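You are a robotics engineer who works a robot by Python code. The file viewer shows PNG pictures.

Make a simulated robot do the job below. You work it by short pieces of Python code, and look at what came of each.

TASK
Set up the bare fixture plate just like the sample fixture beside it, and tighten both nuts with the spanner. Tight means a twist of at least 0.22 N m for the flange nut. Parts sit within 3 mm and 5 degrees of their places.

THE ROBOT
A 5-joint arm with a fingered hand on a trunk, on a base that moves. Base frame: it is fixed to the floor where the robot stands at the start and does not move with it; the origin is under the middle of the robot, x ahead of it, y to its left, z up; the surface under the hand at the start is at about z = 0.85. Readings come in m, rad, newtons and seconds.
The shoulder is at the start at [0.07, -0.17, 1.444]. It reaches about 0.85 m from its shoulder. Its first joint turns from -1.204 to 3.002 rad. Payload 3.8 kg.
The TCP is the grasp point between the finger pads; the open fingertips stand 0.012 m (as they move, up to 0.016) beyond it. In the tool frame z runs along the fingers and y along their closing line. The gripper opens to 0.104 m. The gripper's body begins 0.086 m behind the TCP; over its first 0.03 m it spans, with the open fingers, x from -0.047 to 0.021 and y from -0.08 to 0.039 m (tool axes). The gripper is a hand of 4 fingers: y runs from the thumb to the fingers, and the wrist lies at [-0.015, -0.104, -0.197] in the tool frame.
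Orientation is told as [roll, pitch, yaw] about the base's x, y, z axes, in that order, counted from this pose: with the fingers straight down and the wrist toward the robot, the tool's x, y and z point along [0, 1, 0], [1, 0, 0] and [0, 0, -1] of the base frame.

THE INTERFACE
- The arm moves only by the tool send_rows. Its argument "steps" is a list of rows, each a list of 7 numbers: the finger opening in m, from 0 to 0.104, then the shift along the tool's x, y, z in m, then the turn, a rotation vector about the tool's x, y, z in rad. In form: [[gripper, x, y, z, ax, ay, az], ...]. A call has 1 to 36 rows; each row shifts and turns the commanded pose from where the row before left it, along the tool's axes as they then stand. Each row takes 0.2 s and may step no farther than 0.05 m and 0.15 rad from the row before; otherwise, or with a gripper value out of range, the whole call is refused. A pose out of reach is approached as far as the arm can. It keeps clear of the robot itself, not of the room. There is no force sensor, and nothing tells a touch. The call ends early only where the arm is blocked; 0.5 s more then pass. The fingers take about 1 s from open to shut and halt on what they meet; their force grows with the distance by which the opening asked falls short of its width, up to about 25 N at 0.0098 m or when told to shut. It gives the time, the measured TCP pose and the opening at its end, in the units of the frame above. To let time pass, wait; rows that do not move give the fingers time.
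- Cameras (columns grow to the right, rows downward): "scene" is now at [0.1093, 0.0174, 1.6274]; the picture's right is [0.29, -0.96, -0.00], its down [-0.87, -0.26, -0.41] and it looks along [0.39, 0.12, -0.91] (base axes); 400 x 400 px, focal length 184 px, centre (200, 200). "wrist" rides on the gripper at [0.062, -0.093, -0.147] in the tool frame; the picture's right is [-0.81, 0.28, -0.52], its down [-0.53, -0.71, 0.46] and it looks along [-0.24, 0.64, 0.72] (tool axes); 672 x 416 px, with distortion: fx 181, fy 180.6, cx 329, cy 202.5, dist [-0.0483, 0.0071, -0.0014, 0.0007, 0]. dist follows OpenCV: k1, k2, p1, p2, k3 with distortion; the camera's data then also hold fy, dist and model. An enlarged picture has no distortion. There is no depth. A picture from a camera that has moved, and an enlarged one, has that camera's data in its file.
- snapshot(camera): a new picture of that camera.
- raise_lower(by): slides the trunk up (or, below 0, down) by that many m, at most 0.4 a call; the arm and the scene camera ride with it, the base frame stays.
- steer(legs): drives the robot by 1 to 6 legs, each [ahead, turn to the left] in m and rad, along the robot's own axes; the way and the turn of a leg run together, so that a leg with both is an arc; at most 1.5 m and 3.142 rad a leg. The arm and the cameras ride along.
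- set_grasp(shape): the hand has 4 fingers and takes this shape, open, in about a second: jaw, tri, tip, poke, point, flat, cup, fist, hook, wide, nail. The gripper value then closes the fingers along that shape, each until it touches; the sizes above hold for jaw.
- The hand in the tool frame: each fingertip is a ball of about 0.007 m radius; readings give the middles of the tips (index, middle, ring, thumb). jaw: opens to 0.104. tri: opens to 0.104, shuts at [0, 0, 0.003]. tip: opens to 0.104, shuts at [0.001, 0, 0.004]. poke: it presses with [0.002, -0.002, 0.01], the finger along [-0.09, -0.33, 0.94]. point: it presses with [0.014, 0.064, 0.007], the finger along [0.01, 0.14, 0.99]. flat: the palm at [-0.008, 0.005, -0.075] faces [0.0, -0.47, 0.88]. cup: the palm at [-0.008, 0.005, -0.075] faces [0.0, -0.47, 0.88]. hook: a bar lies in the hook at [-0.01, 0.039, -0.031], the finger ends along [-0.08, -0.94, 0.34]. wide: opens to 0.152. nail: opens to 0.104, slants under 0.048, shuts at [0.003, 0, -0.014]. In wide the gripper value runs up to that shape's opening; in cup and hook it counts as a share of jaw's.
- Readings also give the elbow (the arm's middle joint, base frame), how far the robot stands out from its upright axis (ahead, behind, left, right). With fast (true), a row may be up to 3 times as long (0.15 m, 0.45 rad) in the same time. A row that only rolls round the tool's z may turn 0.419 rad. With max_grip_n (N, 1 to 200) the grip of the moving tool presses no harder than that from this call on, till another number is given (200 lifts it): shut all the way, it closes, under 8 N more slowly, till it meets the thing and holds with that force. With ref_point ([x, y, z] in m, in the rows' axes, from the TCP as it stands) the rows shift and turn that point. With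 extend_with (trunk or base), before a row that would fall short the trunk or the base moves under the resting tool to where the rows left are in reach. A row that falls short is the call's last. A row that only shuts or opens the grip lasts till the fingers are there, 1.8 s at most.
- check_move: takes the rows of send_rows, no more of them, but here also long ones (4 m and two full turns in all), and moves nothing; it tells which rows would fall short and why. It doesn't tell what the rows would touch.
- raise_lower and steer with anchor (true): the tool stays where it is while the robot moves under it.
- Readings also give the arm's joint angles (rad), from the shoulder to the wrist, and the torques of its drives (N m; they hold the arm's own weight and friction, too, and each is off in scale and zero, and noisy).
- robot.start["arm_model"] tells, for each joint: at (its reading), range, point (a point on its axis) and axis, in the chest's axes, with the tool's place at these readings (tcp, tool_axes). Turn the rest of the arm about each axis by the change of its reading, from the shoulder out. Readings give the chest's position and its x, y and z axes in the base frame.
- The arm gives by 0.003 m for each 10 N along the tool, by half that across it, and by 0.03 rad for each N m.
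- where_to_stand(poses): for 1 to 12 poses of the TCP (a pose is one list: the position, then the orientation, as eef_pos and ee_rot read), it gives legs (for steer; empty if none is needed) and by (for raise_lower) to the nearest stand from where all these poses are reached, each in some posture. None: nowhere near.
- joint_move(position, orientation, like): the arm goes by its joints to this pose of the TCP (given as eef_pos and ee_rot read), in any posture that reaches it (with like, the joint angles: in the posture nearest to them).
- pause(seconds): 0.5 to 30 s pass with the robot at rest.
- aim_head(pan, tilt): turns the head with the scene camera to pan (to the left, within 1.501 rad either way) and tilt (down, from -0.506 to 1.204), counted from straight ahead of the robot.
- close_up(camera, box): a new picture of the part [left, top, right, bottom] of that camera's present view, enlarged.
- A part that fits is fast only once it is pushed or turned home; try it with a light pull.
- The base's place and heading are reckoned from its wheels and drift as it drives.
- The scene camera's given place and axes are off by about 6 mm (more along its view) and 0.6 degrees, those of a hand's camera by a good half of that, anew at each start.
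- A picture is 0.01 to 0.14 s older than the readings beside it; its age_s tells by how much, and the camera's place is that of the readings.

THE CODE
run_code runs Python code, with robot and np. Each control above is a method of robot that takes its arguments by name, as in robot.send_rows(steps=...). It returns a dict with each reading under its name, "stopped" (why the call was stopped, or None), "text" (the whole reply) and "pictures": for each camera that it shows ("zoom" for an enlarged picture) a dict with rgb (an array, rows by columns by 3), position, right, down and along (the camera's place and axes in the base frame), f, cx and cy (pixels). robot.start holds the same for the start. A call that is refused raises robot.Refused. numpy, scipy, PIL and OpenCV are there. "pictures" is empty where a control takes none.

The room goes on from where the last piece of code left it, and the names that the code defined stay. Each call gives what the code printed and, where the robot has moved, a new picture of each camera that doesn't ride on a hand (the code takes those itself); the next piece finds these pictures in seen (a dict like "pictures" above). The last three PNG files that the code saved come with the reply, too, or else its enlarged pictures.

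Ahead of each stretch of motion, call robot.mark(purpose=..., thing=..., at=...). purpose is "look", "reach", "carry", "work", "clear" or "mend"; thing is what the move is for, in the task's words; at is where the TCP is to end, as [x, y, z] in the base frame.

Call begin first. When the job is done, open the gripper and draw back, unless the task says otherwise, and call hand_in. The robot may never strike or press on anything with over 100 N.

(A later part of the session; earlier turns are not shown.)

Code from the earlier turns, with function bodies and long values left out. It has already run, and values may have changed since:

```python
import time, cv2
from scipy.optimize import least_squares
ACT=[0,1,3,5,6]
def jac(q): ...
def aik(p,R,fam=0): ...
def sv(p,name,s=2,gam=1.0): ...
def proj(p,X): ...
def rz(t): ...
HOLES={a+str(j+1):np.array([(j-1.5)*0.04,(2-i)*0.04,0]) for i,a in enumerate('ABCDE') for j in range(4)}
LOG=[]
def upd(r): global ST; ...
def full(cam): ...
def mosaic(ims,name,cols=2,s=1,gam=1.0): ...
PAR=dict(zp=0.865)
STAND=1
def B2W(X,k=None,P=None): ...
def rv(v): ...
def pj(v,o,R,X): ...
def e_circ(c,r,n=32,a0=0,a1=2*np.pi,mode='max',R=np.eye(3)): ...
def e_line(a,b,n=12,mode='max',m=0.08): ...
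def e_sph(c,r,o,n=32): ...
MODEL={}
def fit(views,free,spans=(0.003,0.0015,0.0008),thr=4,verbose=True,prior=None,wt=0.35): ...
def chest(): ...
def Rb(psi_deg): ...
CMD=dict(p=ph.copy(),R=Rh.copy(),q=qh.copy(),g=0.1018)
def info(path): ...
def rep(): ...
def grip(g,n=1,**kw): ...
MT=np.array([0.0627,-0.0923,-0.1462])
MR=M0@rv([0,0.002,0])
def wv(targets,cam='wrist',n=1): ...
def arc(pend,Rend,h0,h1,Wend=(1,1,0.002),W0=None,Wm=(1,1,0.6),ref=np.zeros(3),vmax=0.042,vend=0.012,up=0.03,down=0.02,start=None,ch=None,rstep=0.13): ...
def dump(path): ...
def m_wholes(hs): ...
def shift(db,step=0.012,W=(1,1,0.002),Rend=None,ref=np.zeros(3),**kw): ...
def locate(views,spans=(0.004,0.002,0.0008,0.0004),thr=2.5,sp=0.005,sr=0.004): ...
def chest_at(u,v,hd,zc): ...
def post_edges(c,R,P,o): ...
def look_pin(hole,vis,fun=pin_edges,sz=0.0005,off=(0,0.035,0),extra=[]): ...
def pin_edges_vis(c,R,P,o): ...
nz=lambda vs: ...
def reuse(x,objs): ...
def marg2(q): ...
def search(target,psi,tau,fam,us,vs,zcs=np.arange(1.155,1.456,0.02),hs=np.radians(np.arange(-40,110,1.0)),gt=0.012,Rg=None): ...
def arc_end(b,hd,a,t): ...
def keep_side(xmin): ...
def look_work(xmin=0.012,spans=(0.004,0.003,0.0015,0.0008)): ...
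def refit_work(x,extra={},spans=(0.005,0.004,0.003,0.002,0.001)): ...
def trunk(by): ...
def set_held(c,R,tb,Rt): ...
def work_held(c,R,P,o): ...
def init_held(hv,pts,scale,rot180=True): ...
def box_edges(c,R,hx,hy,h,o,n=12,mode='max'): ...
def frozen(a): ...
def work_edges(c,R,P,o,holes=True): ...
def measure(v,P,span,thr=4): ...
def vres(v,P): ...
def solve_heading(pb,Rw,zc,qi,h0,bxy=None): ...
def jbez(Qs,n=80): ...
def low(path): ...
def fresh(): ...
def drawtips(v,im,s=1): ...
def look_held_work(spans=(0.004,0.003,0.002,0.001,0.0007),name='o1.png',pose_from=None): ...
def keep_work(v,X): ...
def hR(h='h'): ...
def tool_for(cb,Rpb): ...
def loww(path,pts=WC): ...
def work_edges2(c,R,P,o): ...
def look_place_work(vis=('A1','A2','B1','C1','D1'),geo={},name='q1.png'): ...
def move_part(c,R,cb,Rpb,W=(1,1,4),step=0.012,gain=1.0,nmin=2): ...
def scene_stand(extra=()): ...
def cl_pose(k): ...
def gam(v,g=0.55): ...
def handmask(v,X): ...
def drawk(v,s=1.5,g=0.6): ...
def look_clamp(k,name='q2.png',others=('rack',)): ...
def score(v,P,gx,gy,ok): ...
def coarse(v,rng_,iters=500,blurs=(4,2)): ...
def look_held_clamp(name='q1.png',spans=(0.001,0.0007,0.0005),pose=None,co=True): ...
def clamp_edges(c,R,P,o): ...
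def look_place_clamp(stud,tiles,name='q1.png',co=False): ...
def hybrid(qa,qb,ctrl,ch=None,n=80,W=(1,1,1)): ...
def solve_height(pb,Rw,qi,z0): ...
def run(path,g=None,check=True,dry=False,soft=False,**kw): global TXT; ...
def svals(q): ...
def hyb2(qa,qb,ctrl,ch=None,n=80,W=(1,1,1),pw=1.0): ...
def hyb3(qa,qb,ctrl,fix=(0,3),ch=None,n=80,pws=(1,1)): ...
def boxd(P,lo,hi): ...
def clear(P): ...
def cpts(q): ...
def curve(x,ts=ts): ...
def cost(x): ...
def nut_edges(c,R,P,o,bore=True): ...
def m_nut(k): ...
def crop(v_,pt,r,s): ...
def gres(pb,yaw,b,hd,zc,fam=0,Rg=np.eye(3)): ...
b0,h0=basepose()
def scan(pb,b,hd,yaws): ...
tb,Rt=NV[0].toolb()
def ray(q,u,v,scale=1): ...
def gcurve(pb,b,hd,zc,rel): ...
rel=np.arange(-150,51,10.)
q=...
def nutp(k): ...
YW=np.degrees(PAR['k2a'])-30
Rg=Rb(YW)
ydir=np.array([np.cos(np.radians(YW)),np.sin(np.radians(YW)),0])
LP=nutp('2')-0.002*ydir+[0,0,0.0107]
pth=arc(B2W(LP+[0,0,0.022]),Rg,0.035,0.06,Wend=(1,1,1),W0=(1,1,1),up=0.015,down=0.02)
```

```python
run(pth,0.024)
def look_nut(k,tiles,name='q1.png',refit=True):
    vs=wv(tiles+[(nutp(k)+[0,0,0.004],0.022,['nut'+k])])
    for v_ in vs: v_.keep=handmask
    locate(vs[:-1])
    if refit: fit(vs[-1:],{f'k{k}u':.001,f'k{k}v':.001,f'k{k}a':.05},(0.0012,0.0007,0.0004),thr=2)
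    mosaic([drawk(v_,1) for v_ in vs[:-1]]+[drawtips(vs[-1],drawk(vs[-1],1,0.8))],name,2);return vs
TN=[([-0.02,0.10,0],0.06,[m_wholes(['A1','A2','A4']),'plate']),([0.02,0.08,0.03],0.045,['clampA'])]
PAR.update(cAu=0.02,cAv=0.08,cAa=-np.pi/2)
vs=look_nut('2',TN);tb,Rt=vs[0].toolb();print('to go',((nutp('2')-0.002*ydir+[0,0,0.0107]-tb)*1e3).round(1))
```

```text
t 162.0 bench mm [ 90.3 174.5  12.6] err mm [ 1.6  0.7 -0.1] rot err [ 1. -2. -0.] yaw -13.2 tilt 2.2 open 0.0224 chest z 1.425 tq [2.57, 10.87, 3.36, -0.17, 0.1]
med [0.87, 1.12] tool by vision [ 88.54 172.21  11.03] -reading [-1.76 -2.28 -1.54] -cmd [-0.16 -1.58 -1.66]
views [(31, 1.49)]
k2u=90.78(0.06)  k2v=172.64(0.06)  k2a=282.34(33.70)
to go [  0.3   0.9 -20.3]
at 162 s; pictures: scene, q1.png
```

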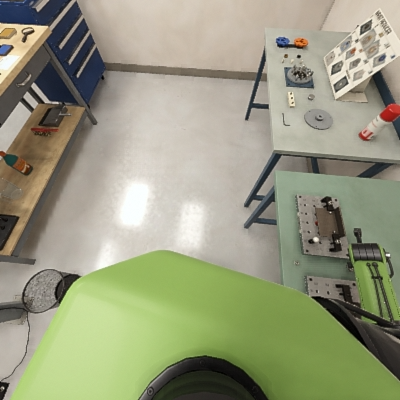

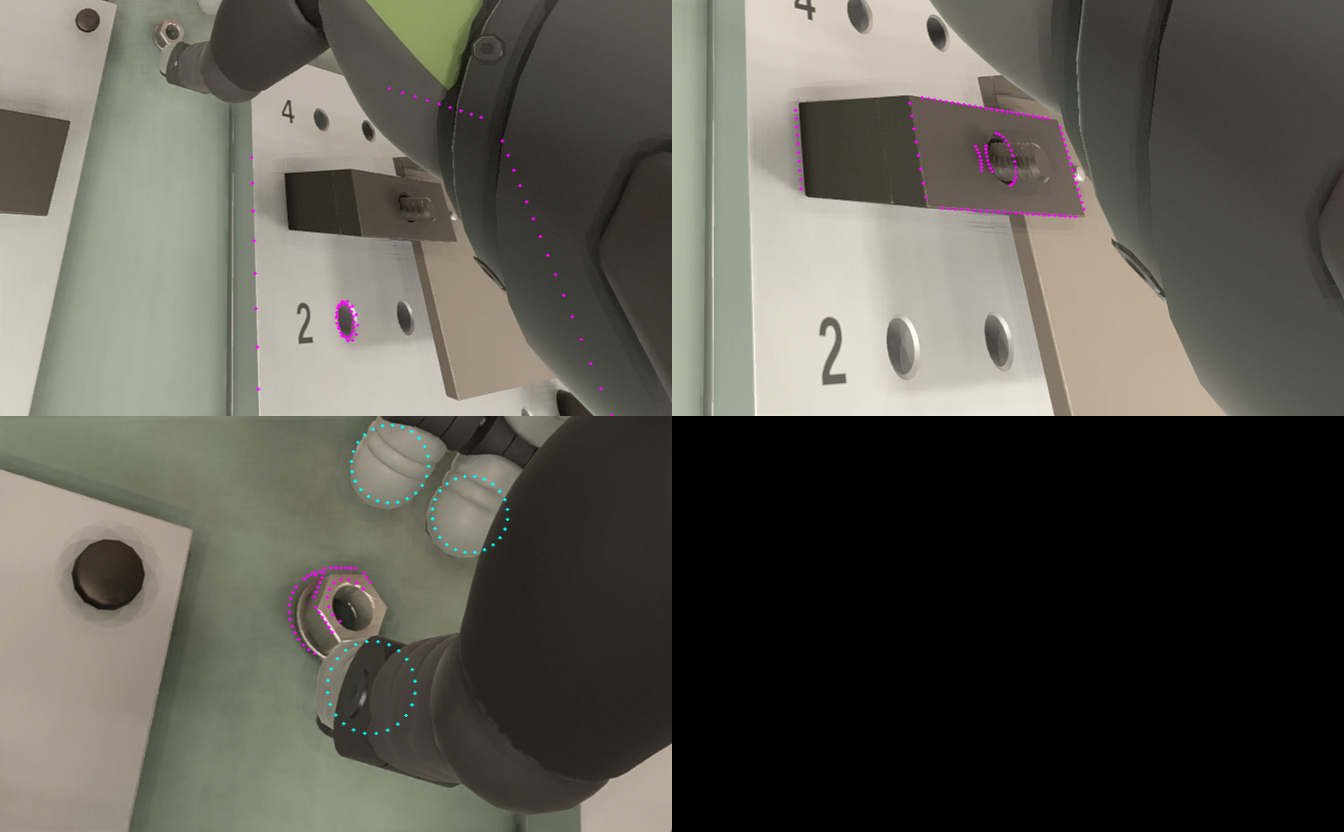

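```python
print(list(MODEL));print([k for k in PAR if k.startswith('s') and not k[1:2] in 'xya' or k in('sau','sav')][:40])
sv(full('wrist'),'q1.png',2,0.8)
```

```text
['holes', 'plate', 'pin1', 'pin2', 'red', 'ball', 'rack', 'post', 'rackholes', 'work', 'swork', 'sholes', 'clamp1', 'clamp2', 'sclamps', 'pB', 'pD', 'pC', 'level', 'pwork', 'studE', 'studA', 'clampE', 'clampA', 'nut1', 'nut2']
['scene0', 'scene1', 'scene2', 'scene3', 'scene4', 'scene5', 'studr', 'studh', 'su', 'sv', 'swz']
at 162 s; pictures: q1.png
```

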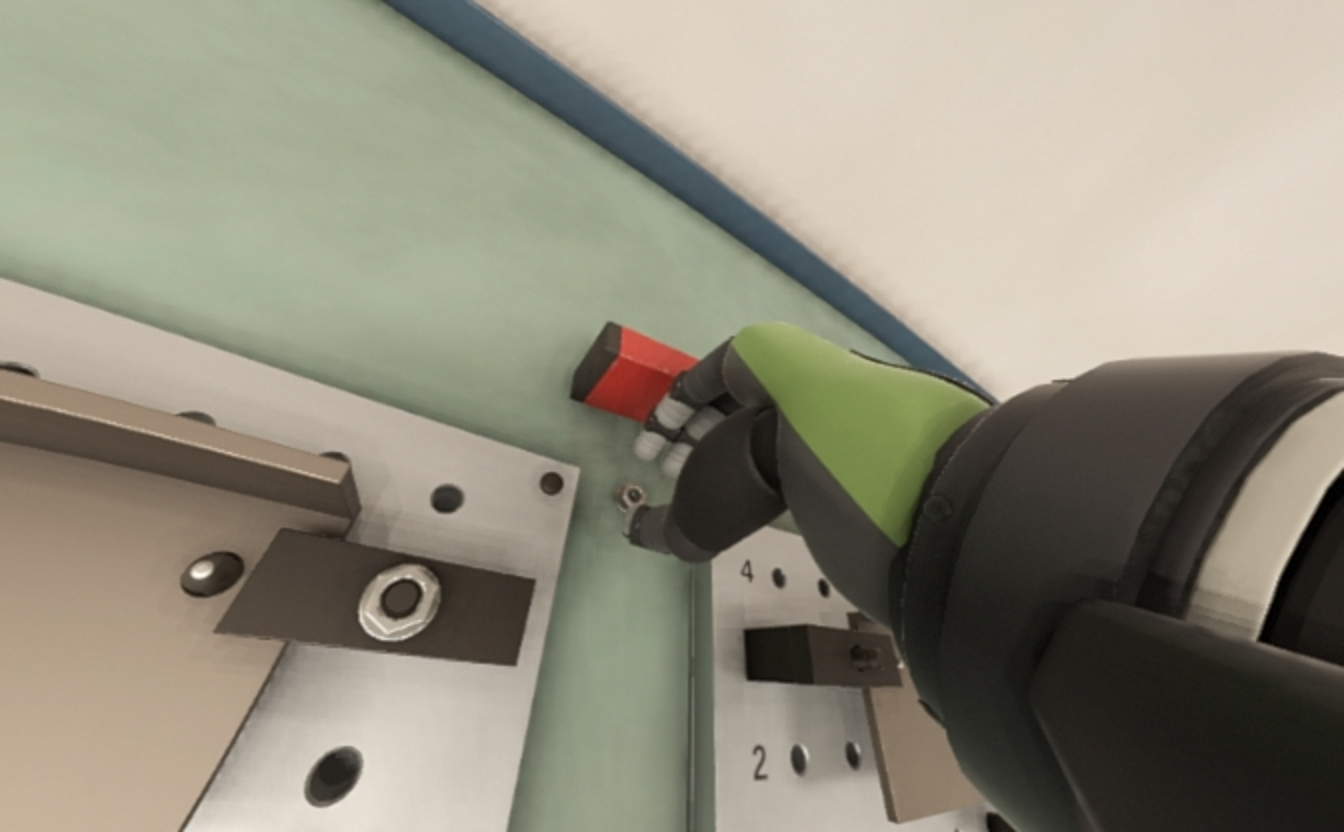

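```python
from matplotlib.path import Path as _P
```

```text
Traceback (most recent call last):
  File "code143", line 2, in <module>
    from matplotlib.path import Path as _P
ModuleNotFoundError: No module named 'matplotlib'
at 162 s; pictures: none, as the robot has not moved
```

```python
PALM=np.zeros((832,1344),np.uint8);cv2.fillPoly(PALM,[np.array([(725,325),(790,315),(990,390),(1100,352),(1344,342),(1344,832),(975,832),(915,720),(880,625),(830,575),(780,525),(705,568),(660,555),(665,480),(700,425),(725,380)],np.int32)],1)
hm0=handmask if 'hm0' not in globals() else hm0
def palmmask(v,X):
    if v.cam!='wrist': return np.ones(len(X),bool)
    p_,R_=v.toolb();c=((X-p_)@R_-MT)@MR;xy=c[:,:2]/np.maximum(c[:,2:],1e-4);r2=(xy**2).sum(1,keepdims=True);xy=xy*(1-0.0483*r2+0.0071*r2**2)
    u=np.clip((2*(xy[:,0]*181+329)),0,1343).astype(int);w=np.clip((2*(xy[:,1]*180.6+202.5)),0,831).astype(int);return PALM[w,u]==0
def handmask(v,X): return hm0(v,X)&palmmask(v,X)
def tipmask(v,X,r=0.0085):
    p_,R_=v.toolb();o,_=v.camb(PAR);oc=R_.T@(o-p_);D=(X-p_)@R_-oc;Ln=np.linalg.norm(D,axis=1);D/=Ln[:,None];ok=palmmask(v,X)
    ft=np.array(v.st['fingertips']);th=ft[3];sp=[(th+t*np.array([0,-0.012,-0.022]),r+0.002*t) for t in np.linspace(0,1.5,10)]+[(f,0.0075) for f in ft[:3]]
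    for c,r_ in sp:
        s=(c-oc)@D.T;dist=np.linalg.norm(c-oc-s[:,None]*D,axis=1);ok&=~((dist<r_)&(s<Ln+0.002))
    return ok
def m_swh(hs): return lambda P,o:[e_circ(HOLES[h]+[P['su'],P['sv'],P['zhi']],P['rhi'],20) for h in hs]+[e_circ(HOLES[h]+[P['su'],P['sv'],0],P['rho'],12,mode='near') for h in hs]
MODEL['splate']=lambda P,o:[e_line([P['su']+.09,P['sv']-.13,0],[P['su']+.09,P['sv']+.0,0],16),e_line([P['su']+.09,P['sv']-.13,0],[P['su']-.05,P['sv']-.13,0],16)]
def look_nut(k,tiles,name='q1.png',refit=True):
    vs=wv(tiles+[(nutp(k)+[0,0,0.004],0.018,['nut'+k])])
    for v_ in vs: v_.keep=handmask
    vs[-1].keep=tipmask;locate(vs[:-1])
    if refit: 
        coarse(vs[-1],{f'k{k}u':.001,f'k{k}v':.001,f'k{k}a':.03},iters=300,blurs=(2,))
        fit(vs[-1:],{f'k{k}u':.001,f'k{k}v':.001,f'k{k}a':.05},(0.0006,0.0004,0.0003),thr=2)
    mosaic([drawk(v_,1) for v_ in vs[:-1]]+[drawtips(vs[-1],drawk(vs[-1],1,0.8))],name,2);return vs
TN=[([0.02,0.09,0],0.05,[m_wholes(['A2','B2','A4','B4']),'plate']),([0.06,0.24,0],0.03,[m_swh(['E4']),'splate']),([-0.02,0.25,0],0.02,[m_swh(['E2']),'splate'])]
PAR.update(k2u=0.09065,k2v=0.17333)
vs=look_nut('2',TN);tb,Rt=vs[0].toolb();print('to go',((nutp('2')-0.002*ydir+[0,0,0.0107]-tb)*1e3).round(1))
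sn=wv([([0.02,0.26,0.045],0.012,[])])[0];sn.pose=vs[0].pose;sv(sn.p,'q2.png',1.5)
```

```text
med [0.73, 0.67, 0.57] tool by vision [ 88.53 174.28  12.48] -reading [-1.77 -0.2  -0.09] -cmd [-0.17  0.5  -0.22]
views [(62, 0.55)]
k2u=90.36(0.04)  k2v=173.10(0.04)  k2a=288.77(19.63)
to go [ -0.1  -0.7 -21.8]
at 162 s; pictures: q1.png, q2.png
```

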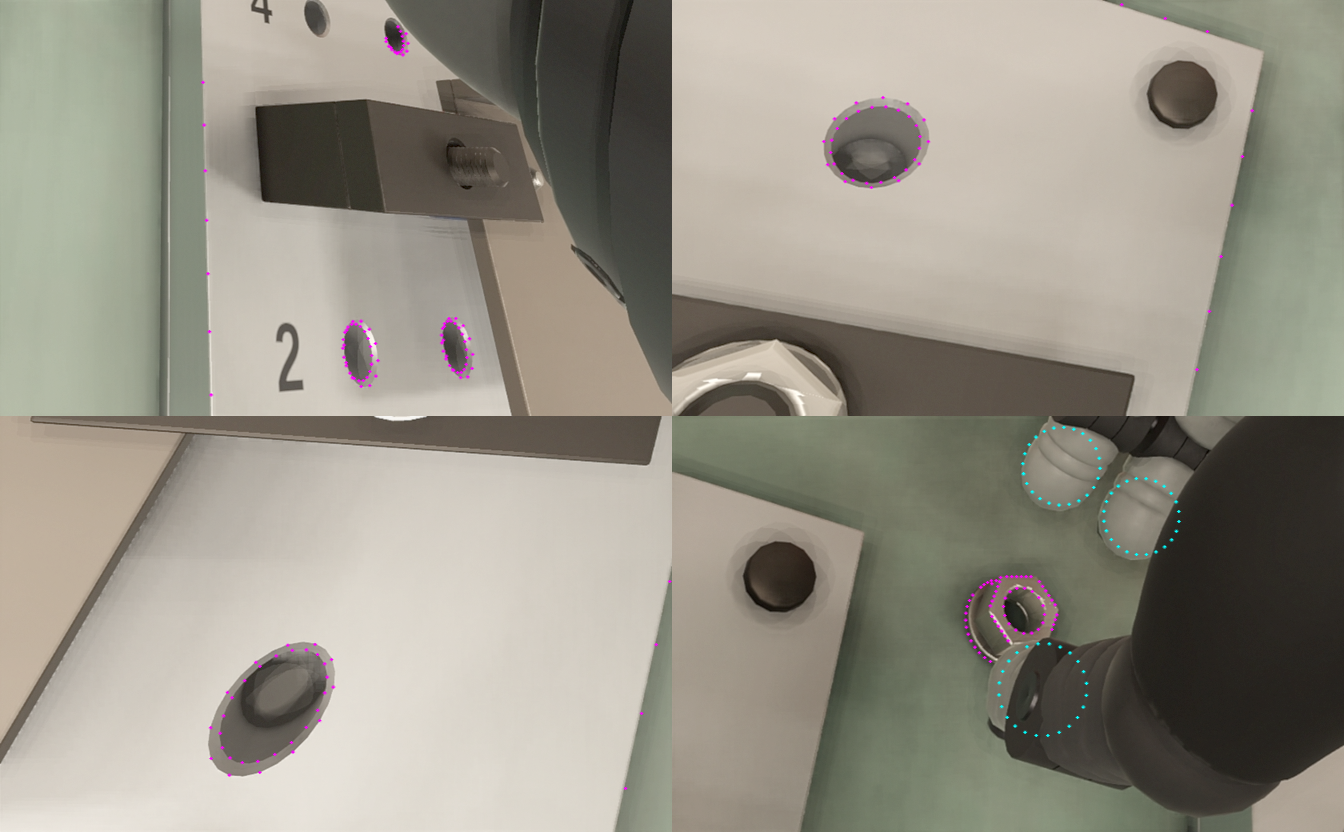

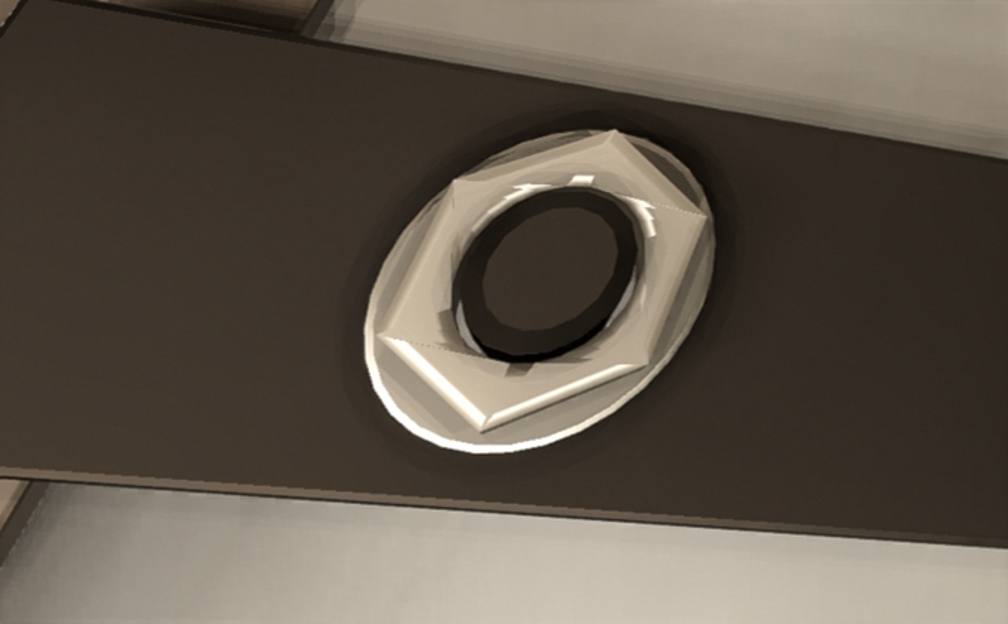

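```python
d=nutp('2')-0.002*ydir+[0,0,0.0107]-tb
pth=shift(d,W=(1,1,1),Rend=Rg,step=0.008);run(pth)
vs=look_nut('2',TN);tb,Rt=vs[0].toolb();print('to go',((nutp('2')-0.002*ydir+[0,0,0.0107]-tb)*1e3).round(1));print((np.array([tb+Rt@f for f in ST['fingertips']])*1e3).round(1))
```

```text
t 163.2 bench mm [ 86.6 176.5  -6.6] err mm [-2.   3.5  2.5] rot err [ 2. -1. -2.] yaw -13.3 tilt 0.6 open 0.0226 chest z 1.4243 tq [0.38, 5.66, 1.31, 0.27, 0.04]
med [0.98, 0.62, 0.5] tool by vision [ 85.62 175.89  -5.68] -reading [-0.96 -0.64  0.94] -cmd [-2.96  2.84  3.4 ]
views [(69, 0.65)]
k2u=90.51(0.04)  k2v=173.00(0.04)  k2a=285.83(18.64)
to go [ 2.9 -2.4 -3.6]
[[106.  181.1  -8.9]
 [101.9 163.3  -9.3]
 [ 72.5 152.3  49.3]
 [ 69.5 179.1  -7.8]]
at 163 s; pictures: scene, q1.png
```

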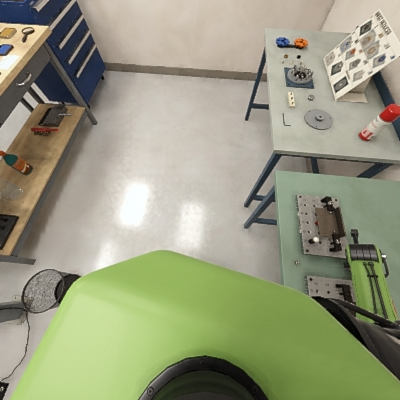

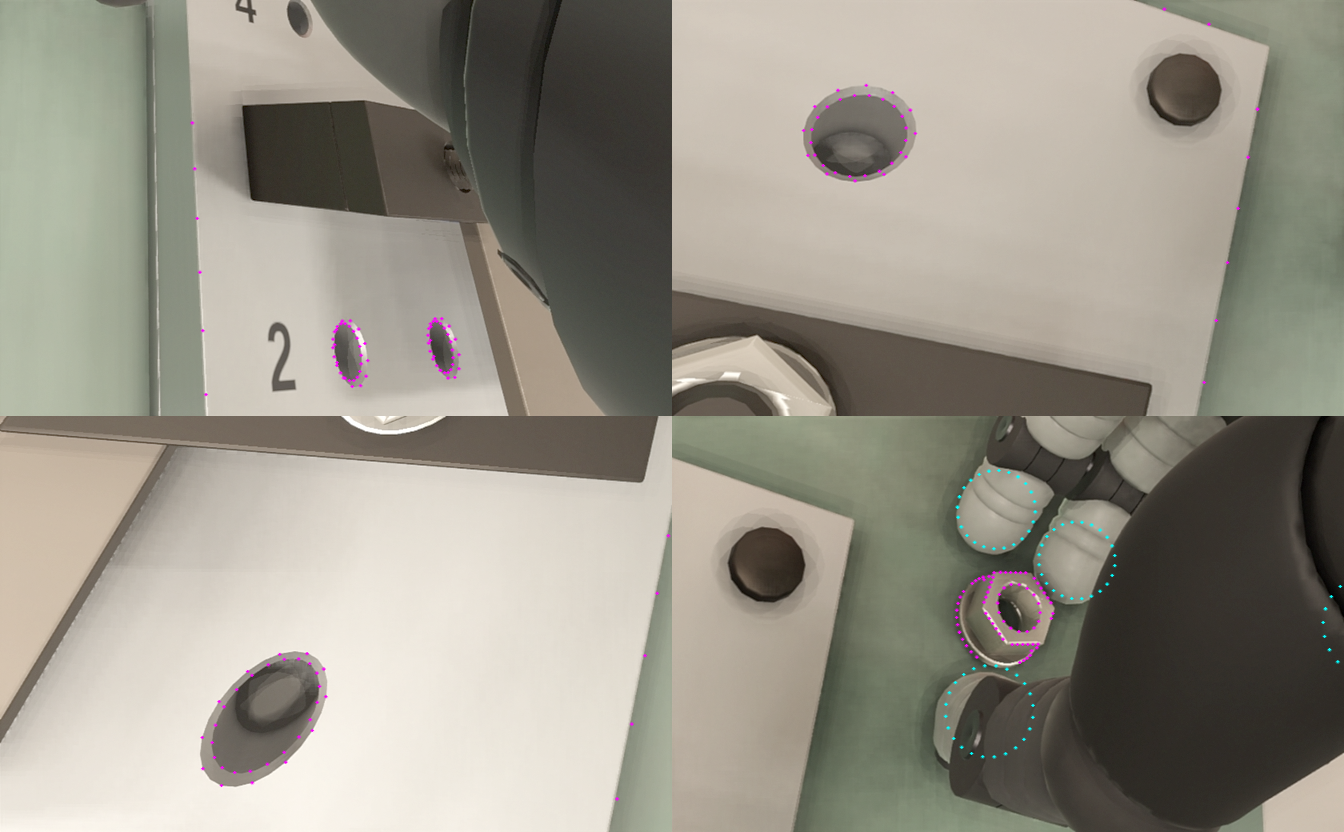

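```python
def wrench(L0,L1,show=True):
    q=np.array(L1['joint angles'])[ACT];p,R,J=jac(q);c,Rc=chest();Rb_=rz(-PAR[f'sa{STAND}'])@Rc
    dt=(np.array(L1['joint torques'])-np.array(L0['joint torques']))[ACT];out=[]
    for nm,r_ in [('tcp',[0,0,0.01]),('index',[0.009,0.019,0.01]),('middle',[-0.009,0.019,0.01]),('thumb',[0,-0.019,0.01]),('ringk',[-0.028,0.03,-0.03]),('pip',[0,0.04,-0.035]),('palm',[-0.045,-0.02,-0.07]),('thenar',[0,-0.05,-0.06]),('cam',[0.062,-0.093,-0.13])]:
        r=R@np.array(r_);Jp=J[:3]+np.cross(J[3:].T,r).T;w=np.array([1,1,2,8,15.])
        F=np.linalg.lstsq(Jp.T*w[:,None],-dt*w,rcond=None)[0];res=(Jp.T@F+dt)
        if show: print(nm,(Rb_@F).round(1),res.round(2))
    return dt
print(wrench(LOG[-2],LOG[-1]))
s_=wv([([0.1,0.16,0.02],0.05,[])],'scene')[0];w_=wv([(tb+Rt@[0,0.03,-0.02],0.04,[])])[0]
mosaic([cv2.resize(s_.p['rgb'],None,fx=2,fy=2),cv2.resize(w_.p['rgb'],None,fx=1.8,fy=1.8)],'q1.png',2,gam=0.8)
```

```text
tcp [ 0.6 -1.8 13.5] [ 0.31 -0.17 -0.05 -0.01  0.01]
index [-0.7 -2.  13. ] [ 0.09 -0.74  0.01 -0.03  0.07]
middle [ 0.8 -1.2 13. ] [ 0.43 -0.03 -0.09  0.   -0.03]
thumb [ 1.1 -2.  13.8] [ 0.35 -0.02 -0.07  0.   -0.01]
ringk [-0.3 -0.4 12. ] [ 0.28 -0.84 -0.06 -0.02 -0.15]
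pip [-0.2 -1.4 12.5] [ 0.25 -0.45 -0.06  0.02  0.08]
palm [-1.6  0.4 10.7] [ 0.11 -2.5   0.05  0.06 -0.21]
thenar [ 1.5 -3.5 15.1] [ 0.16  0.05 -0.04  0.01 -0.01]
cam [ -3.2 -13.5  13.1] [-3.97 -2.72 -0.69  0.38  0.12]
[-2.19 -5.21 -2.05  0.44 -0.06]
at 163 s; pictures: none, as the robot has not moved
```

View /workdir/runs/start0/q1.png

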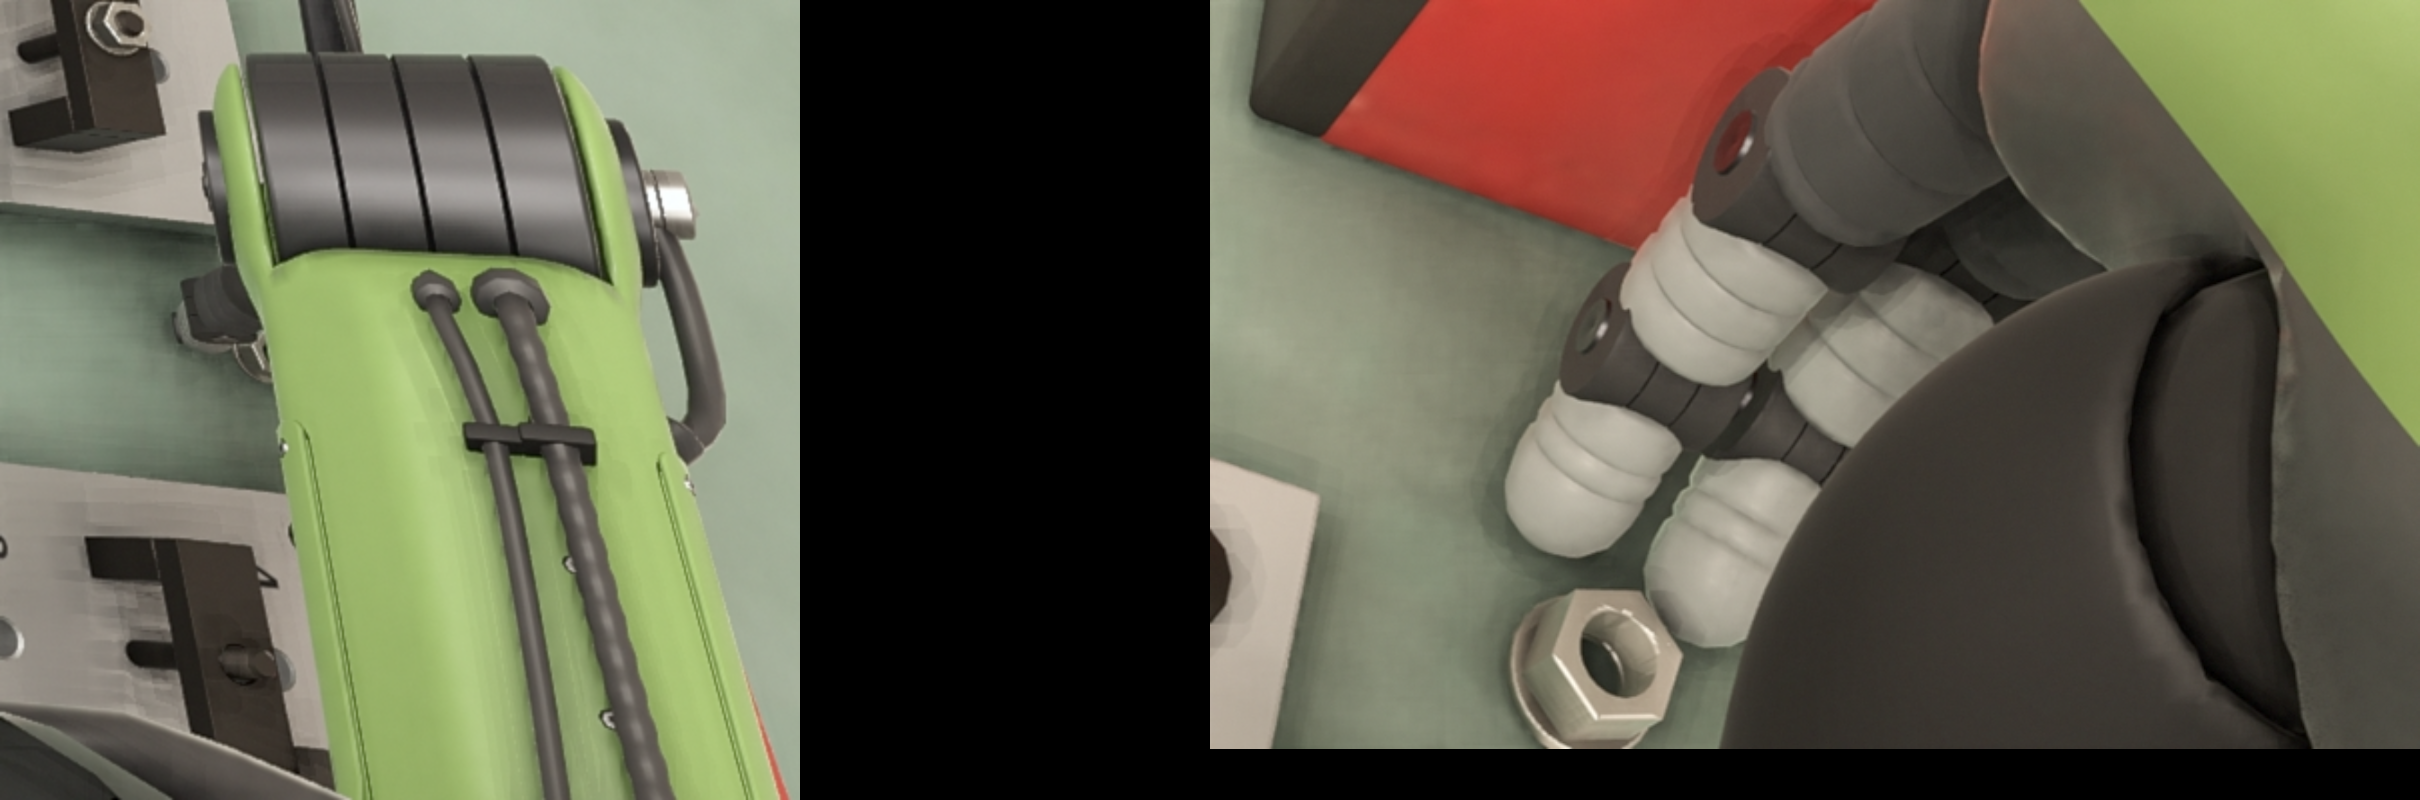

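```python
for L_ in LOG[-4:]: print(L_['time'],L_['opening'],(np.array(L_['fingertips'])*1e3).round(1).tolist())
ft=np.array(ST['fingertips']);ims=[]
for j in (0,3):
    w_=wv([(tb+Rt@(ft[j]+[0,0,0.002]),0.008,[])])[0];w_.pose=vs[0].pose;q=w_.pb();u=proj(q,np.array([tb+Rt@ft[j]]))[0]
    s=4;im=np.ascontiguousarray(cv2.resize((255*(np.clip(w_.p['rgb'],0,255)/255)**0.7).astype(np.uint8),None,fx=s,fy=s,interpolation=cv2.INTER_CUBIC))
    for dz,col in [(0,(0,255,255)),(0.004,(255,0,255))]:
        for p_ in proj(q,e_sph(tb+Rt@(ft[j]+[0,0,dz]),0.007,q['position'],36)[0]): cv2.circle(im,(int(p_[0]*s),int(p_[1]*s)),2,col,-1)
    u=(u*s).astype(int);ims.append(im[u[1]-400:u[1]+400,u[0]-400:u[0]+400])
mosaic(ims,'q1.png',2)
```

```text
159.1 0.0349 [[8.6, 23.3, 3.8], [-7.8, 24.4, 3.9], [-24.8, -7.3, -56.2], [-0.2, -24.7, 2.5]]
159.8 0.0351 [[8.6, 23.3, 3.8], [-7.8, 24.4, 3.9], [-24.8, -7.3, -56.2], [-0.2, -24.7, 2.5]]
162.0 0.0224 [[9.8, 18.6, 3.5], [-8.5, 18.7, 3.9], [-25.9, -6.6, -55.1], [-0.5, -20.3, 3.2]]
163.2 0.0226 [[9.8, 18.6, 3.5], [-8.5, 18.7, 3.9], [-25.9, -6.6, -55.1], [-0.6, -16.5, 1.9]]
at 163 s; pictures: q1.png
```

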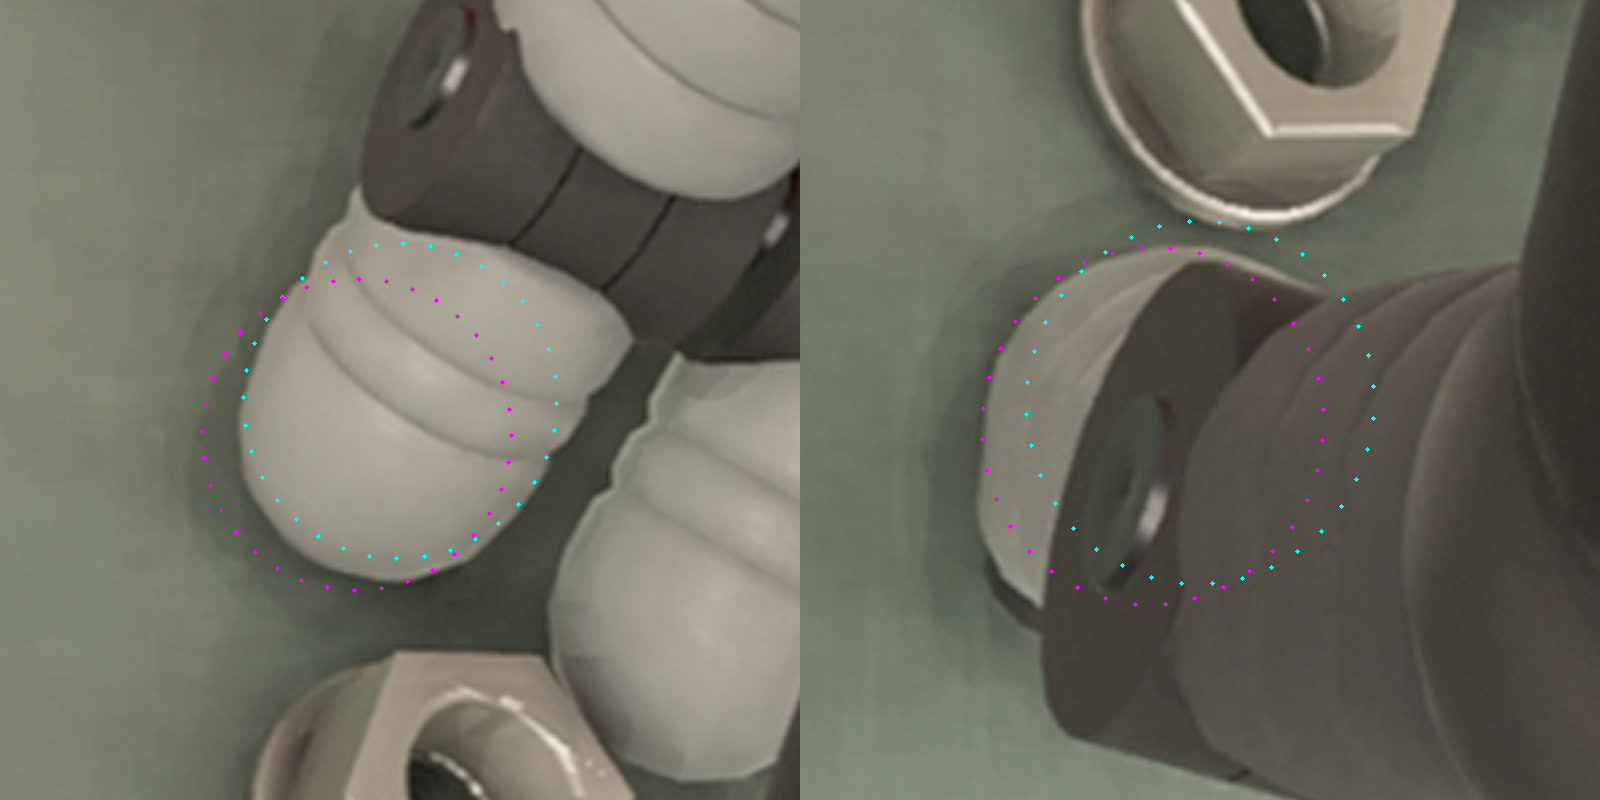

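View /workdir/runs/start0/q1.png

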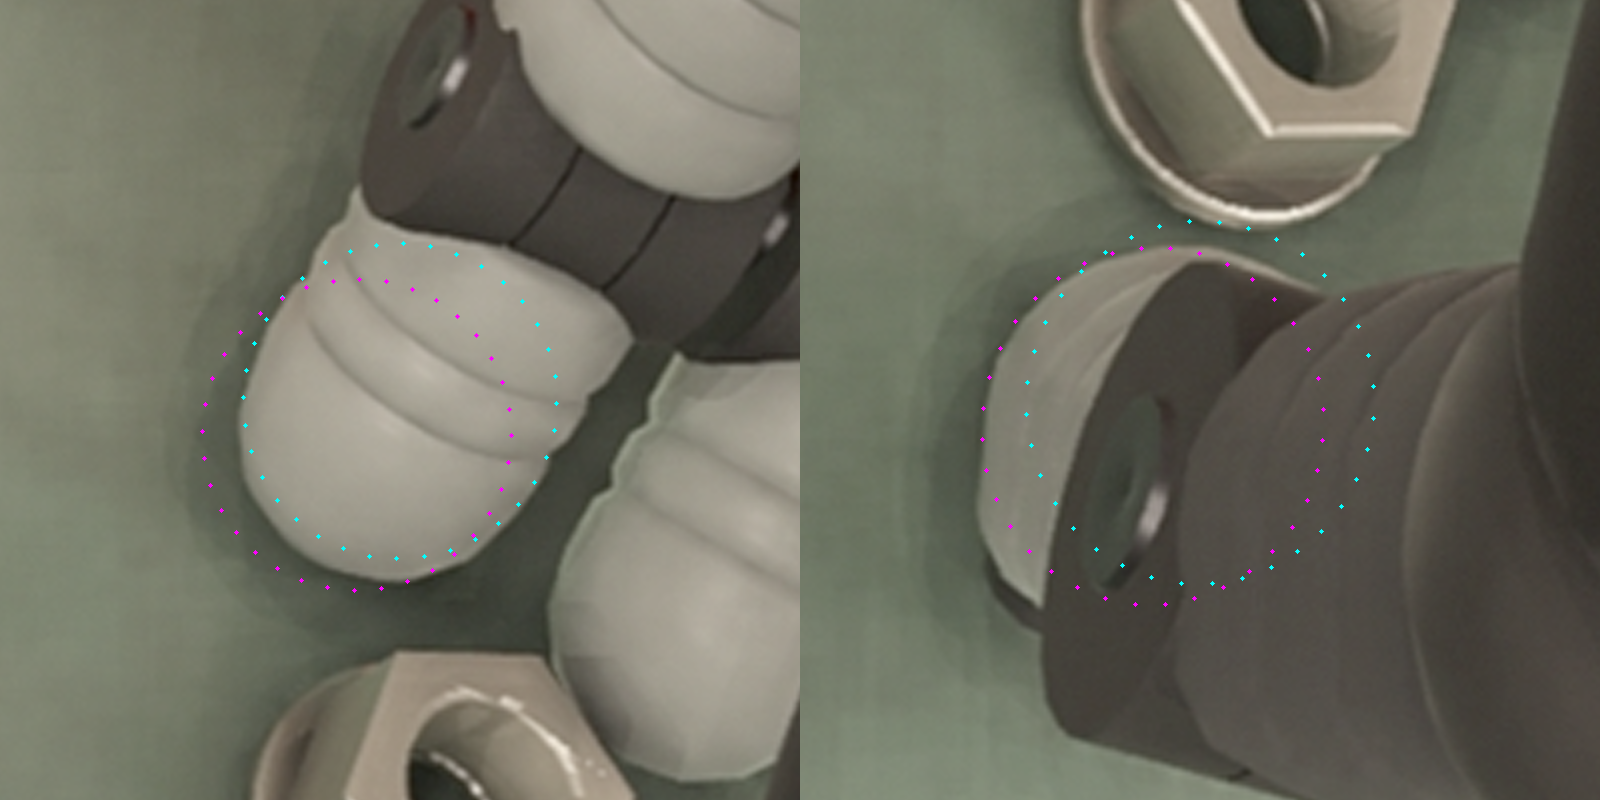

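```python
def RxT(deg): return rv([np.radians(deg),0,0])
for th in (0,3,4.5):
    q,g,ok=gres([0.0887,0.1735,-0.0058],YW,b0,h0,chest()[0][2],Rg=RxT(th));print(th,np.degrees(g).round(2),q.round(2))
def gcurve(pb,b,hd,zc,rel,th=0,ref=np.zeros(3)):
    ch=chest_at(b[0],b[1],hd,zc);Rr=np.array([ch[1].T@Rb(hd+r_)@RxT(th) for r_ in rel]);p=ch[1].T@(B2W(pb)-ch[0])-Rr@ref;q,g,ok=aik(p,Rr,0);return q,np.degrees(g),ok
for th in (0,3,4.5):
    pb=HOLES['A3']+[0,0,0.052];dirn=np.degrees(np.arctan2(*(pb[:2]-b0)[::-1]));e=(pb[:2]-b0)/np.linalg.norm(pb[:2]-b0)
    def f(x): 
        q,g,ok=gcurve(pb,pb[:2]-e*x[0],dirn+x[1],x[2],np.arange(-112,9,10.),th);return g
    for zc in (1.40,1.425,1.45):
        s=least_squares(lambda x:f([x[0],x[1],zc]),[0.52,56.5],x_scale=[0.01,1]);q,g,ok=gcurve(pb,pb[:2]-e*s.x[0],dirn+s.x[1],zc,np.arange(-112,9,10.),th)
        print(th,zc,s.x.round(3),'max g %.2f'%np.abs(g).max(),'margin %.2f'%marg2(q).min())
```

```text
0 1.26 [-0.19  0.67  1.46 -1.34  1.72]
3 5.89 [-0.19  0.7   1.45 -1.32  1.73]
4.5 8.18 [-0.19  0.72  1.44 -1.31  1.73]
Traceback (most recent call last):
  File "code148", line 8, in <module>
    pb=HOLES['A3']+[0,0,0.052];dirn=np.degrees(np.arctan2(*(pb[:2]-b0)[::-1]));e=(pb[:2]-b0)/np.linalg.norm(pb[:2]-b0)
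                                                            ~~~~~~^~~
ValueError: operands could not be broadcast together with shapes (2,) (3,)
at 163 s; pictures: none, as the robot has not moved
```

```python
b0=b0[:2]
pth=shift([0,0,0.0035],W=(1,1,1),Rend=Rg,nmin=1);run(pth)
vs=look_nut('2',TN);tb,Rt=vs[0].toolb();print('nut in tool',(Rt.T@(nutp('2')-tb)*1e3).round(1));print(ST['fingertips'])
```

```text
t 163.9 bench mm [ 88.1 175.2  -6.1] err mm [-0.5  2.2 -0.5] rot err [0. 4. 0.] yaw -13.2 tilt 0.7 open 0.0252 chest z 1.4236 tq [2.27, 8.73, 2.91, 0.31, 0.11]
med [0.84, 0.6, 0.37] tool by vision [ 87.3  175.15  -5.45] -reading [-0.81 -0.05  0.68] -cmd [-1.28  2.1   0.14]
views [(74, 0.65)]
k2u=90.59(0.04)  k2v=172.93(0.04)  k2a=287.66(19.06)
nut in tool [-1.4  3.5 14.6]
[[0.0098, 0.0186, 0.0035], [-0.0085, 0.0187, 0.0039], [-0.0259, -0.0066, -0.0551], [0.0005, -0.0203, 0.0023]]
at 164 s; pictures: scene, q1.png
```

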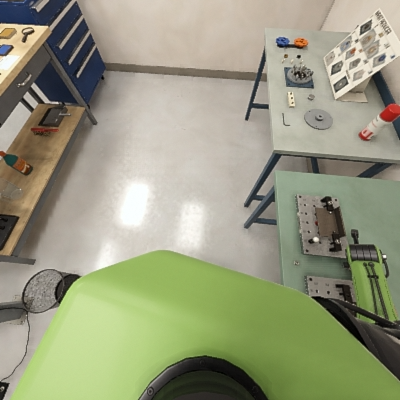

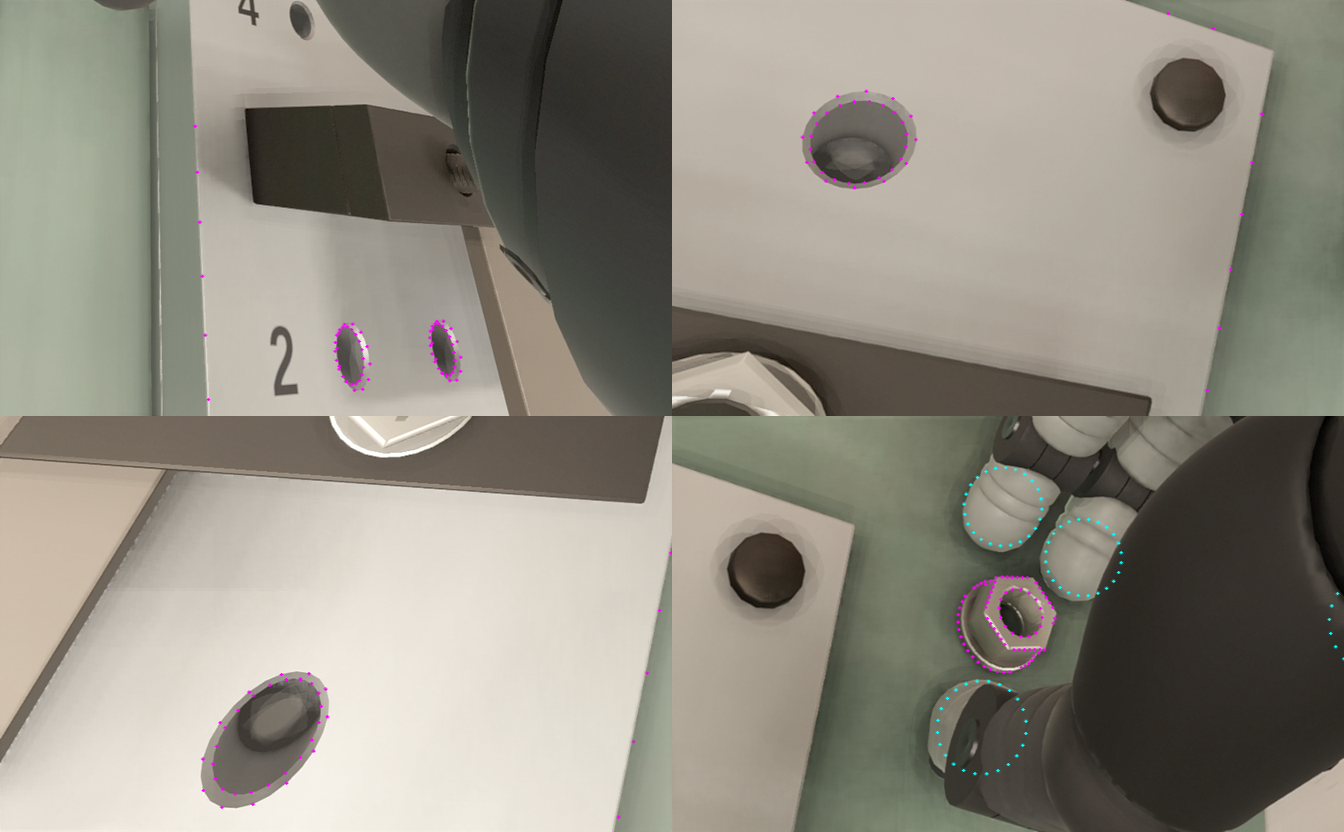

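```python
grip(0.0,max_grip_n=5)
vs=look_nut('2',TN);tb,Rt=vs[0].toolb();print('nut in tool',(Rt.T@(nutp('2')-tb)*1e3).round(1));print(ST['fingertips'])
```

```text
t 165.2 bench mm [ 87.7 176.9  -4.5] err mm [-0.9  3.8  1.1] rot err [2. 5. 0.] yaw -13.2 tilt 0.7 open 0.0047 chest z 1.4235 tq [1.9, 10.19, 2.14, -0.09, 0.09]
tips [[8.7, 5.7, 4.2], [-7.7, 9.9, 4.2], [-24.6, -7.2, -57.4], [0.2, -12.9, 3.4]]
med [0.87, 0.59, 0.45] tool by vision [ 87.07 176.11  -4.83] -reading [-0.6  -0.75 -0.3 ] -cmd [-1.51  3.06  0.76]
views [(10, 0.67)]
k2u=88.86(0.15)  k2v=172.55(0.08)  k2a=241.36(42.15)
nut in tool [-3.1  2.3 15.2]
[[0.0087, 0.0057, 0.0042], [-0.0077, 0.0099, 0.0042], [-0.0246, -0.0072, -0.0574], [0.0002, -0.0129, 0.0034]]
at 165 s; pictures: scene, q1.png
```

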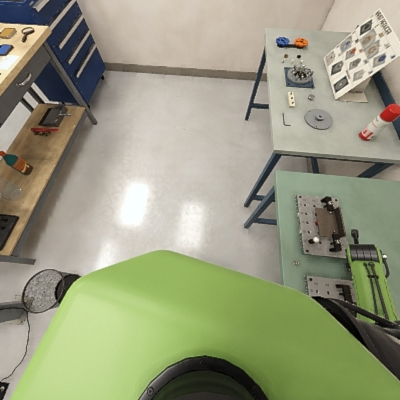

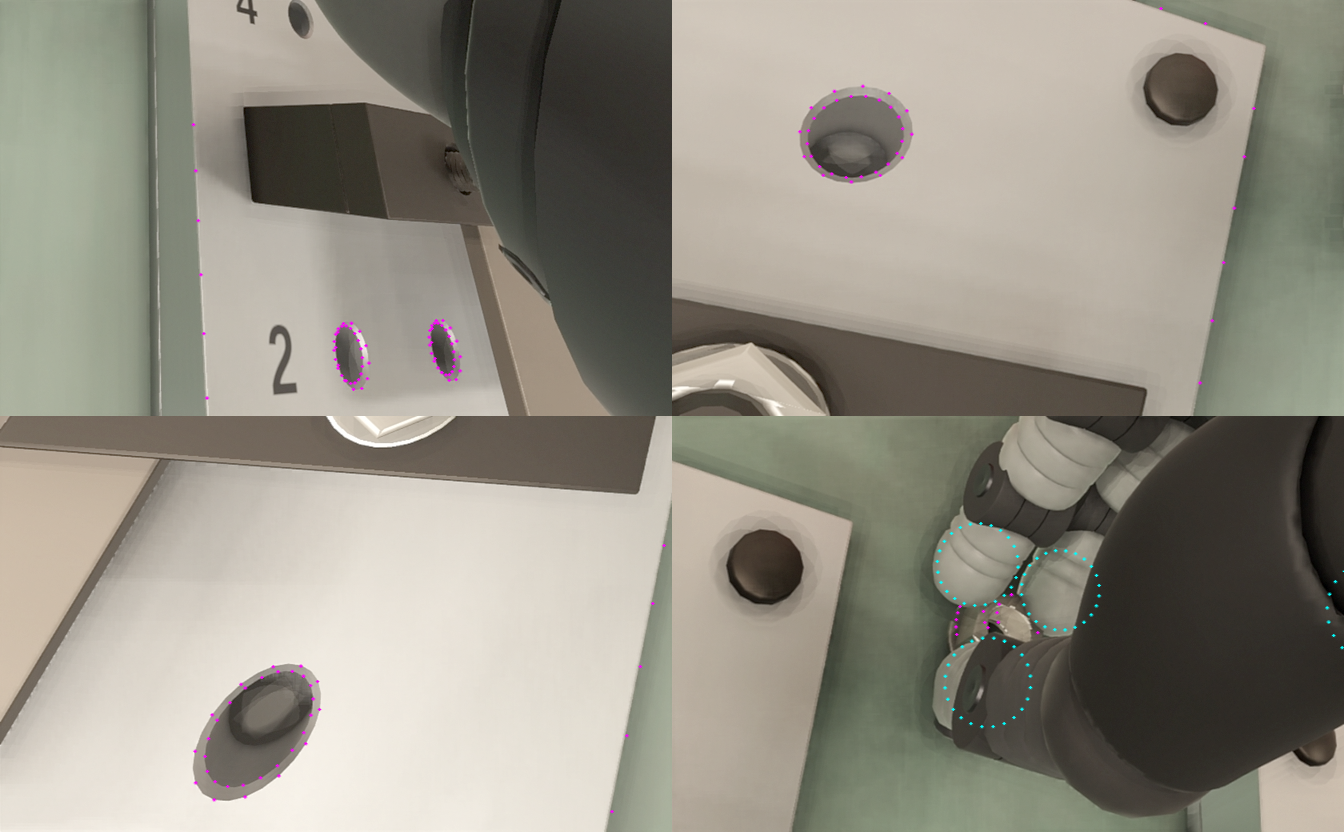

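```python
def zoom(pt,r=0.008,s=5,half=450,objs=(),name='q1.png',pose=None,g=0.75,n=2,keep=None):
    w_=wv([(pt,r,list(objs))],n=n)[0]
    if pose: w_.pose=pose
    w_.keep=keep
    return w_,crop2(w_,pt,s,half,name,g)
def crop2(w_,pt,s=5,half=450,name='q1.png',g=0.75):
    if w_.objs: im=drawk(w_,s,g)
    else: im=np.ascontiguousarray(cv2.resize((255*(np.clip(w_.p['rgb'],0,255)/255)**g).astype(np.uint8),None,fx=s,fy=s,interpolation=cv2.INTER_CUBIC))
    u=(proj(w_.pb(),np.array([pt]))[0]*s).astype(int);w_.off=(max(0,u[0]-half),max(0,u[1]-half));im=im[w_.off[1]:u[1]+half,w_.off[0]:u[0]+half]
    if name: sv(im,name,1)
    return im
w_,im=zoom(tb+Rt@[0,0,0.01],pose=vs[0].pose,s=6)
```

```text
at 165 s; pictures: q1.png
```

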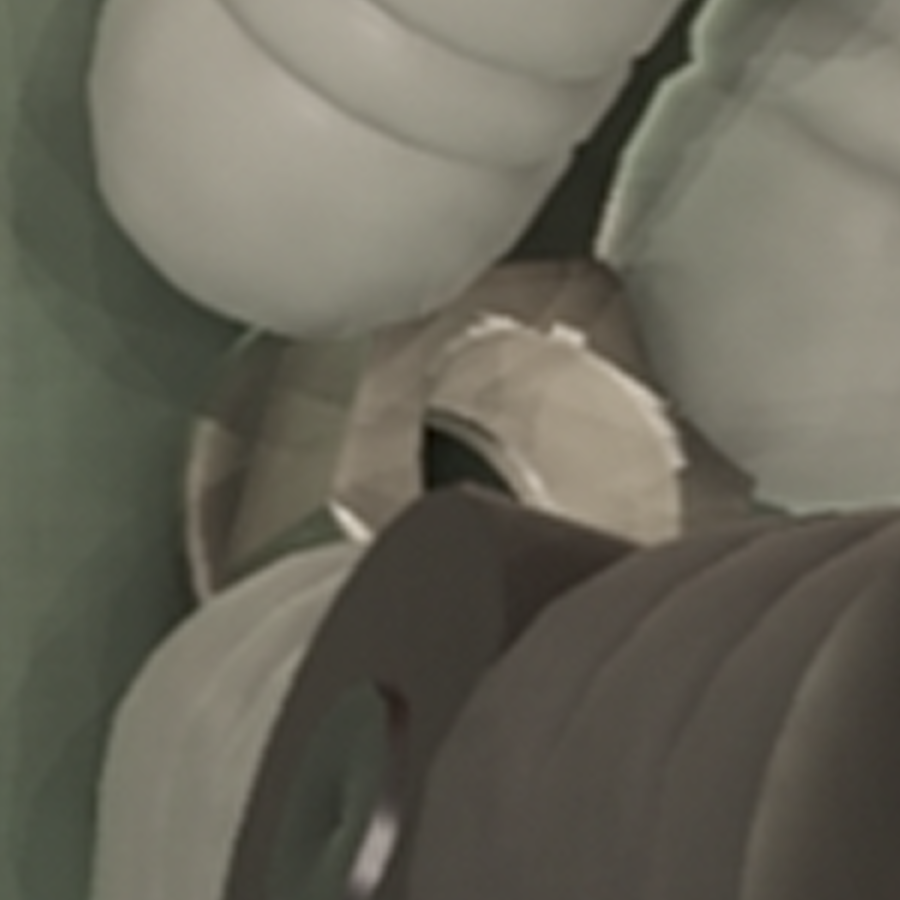

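```python
def polykeep(poly,off,s):
    poly=(np.array(poly,float)+off)/s
    def keep(v,X):
        o,R=v.camb(PAR);u=pj(v,o,R,X);return np.array([cv2.pointPolygonTest(poly.astype(np.float32),(float(a),float(b)),False)>0 for a,b in u])
    return keep
w_.objs=['nut2'];w_.keep=polykeep([(150,400),(300,360),(400,340),(500,275),(520,230),(590,235),(620,300),(700,420),(740,500),(640,535),(470,478),(350,535),(200,590),(150,590)],w_.off,6)
o,d=ray(w_.pb(),(w_.off[0]+552)/6,(w_.off[1]+460)/6);p_=o+d*(-0.012-o[2])/d[2];PAR.update(k2u=p_[0],k2v=p_[1],k2a=0.29)
gam(w_,0.7);coarse(w_,dict(k2u=.0005,k2v=.0005,k2a=.15),iters=600,blurs=(2,1));fit([w_],dict(k2u=.001,k2v=.001,k2a=.1),(0.0005,0.0003),thr=1.5)
crop2(w_,tb+Rt@[0,0,0.01],6);print('nut in tool',(Rt.T@(nutp('2')-tb)*1e3).round(1))
print((np.array([tb+Rt@f-nutp('2') for f in ST['fingertips']])*1e3).round(1))
```

```text
views [(21, 1.5)]
k2u=86.26(0.08)  k2v=173.93(0.06)  k2a=258.75(41.47)
nut in tool [-2.3 -0.5 15.2]
[[  8.4   9.3  11.1]
 [  8.8  -7.6  11.1]
 [-12.8 -20.   72.4]
 [-11.6   5.3  11.6]]
at 165 s; pictures: q1.png
```

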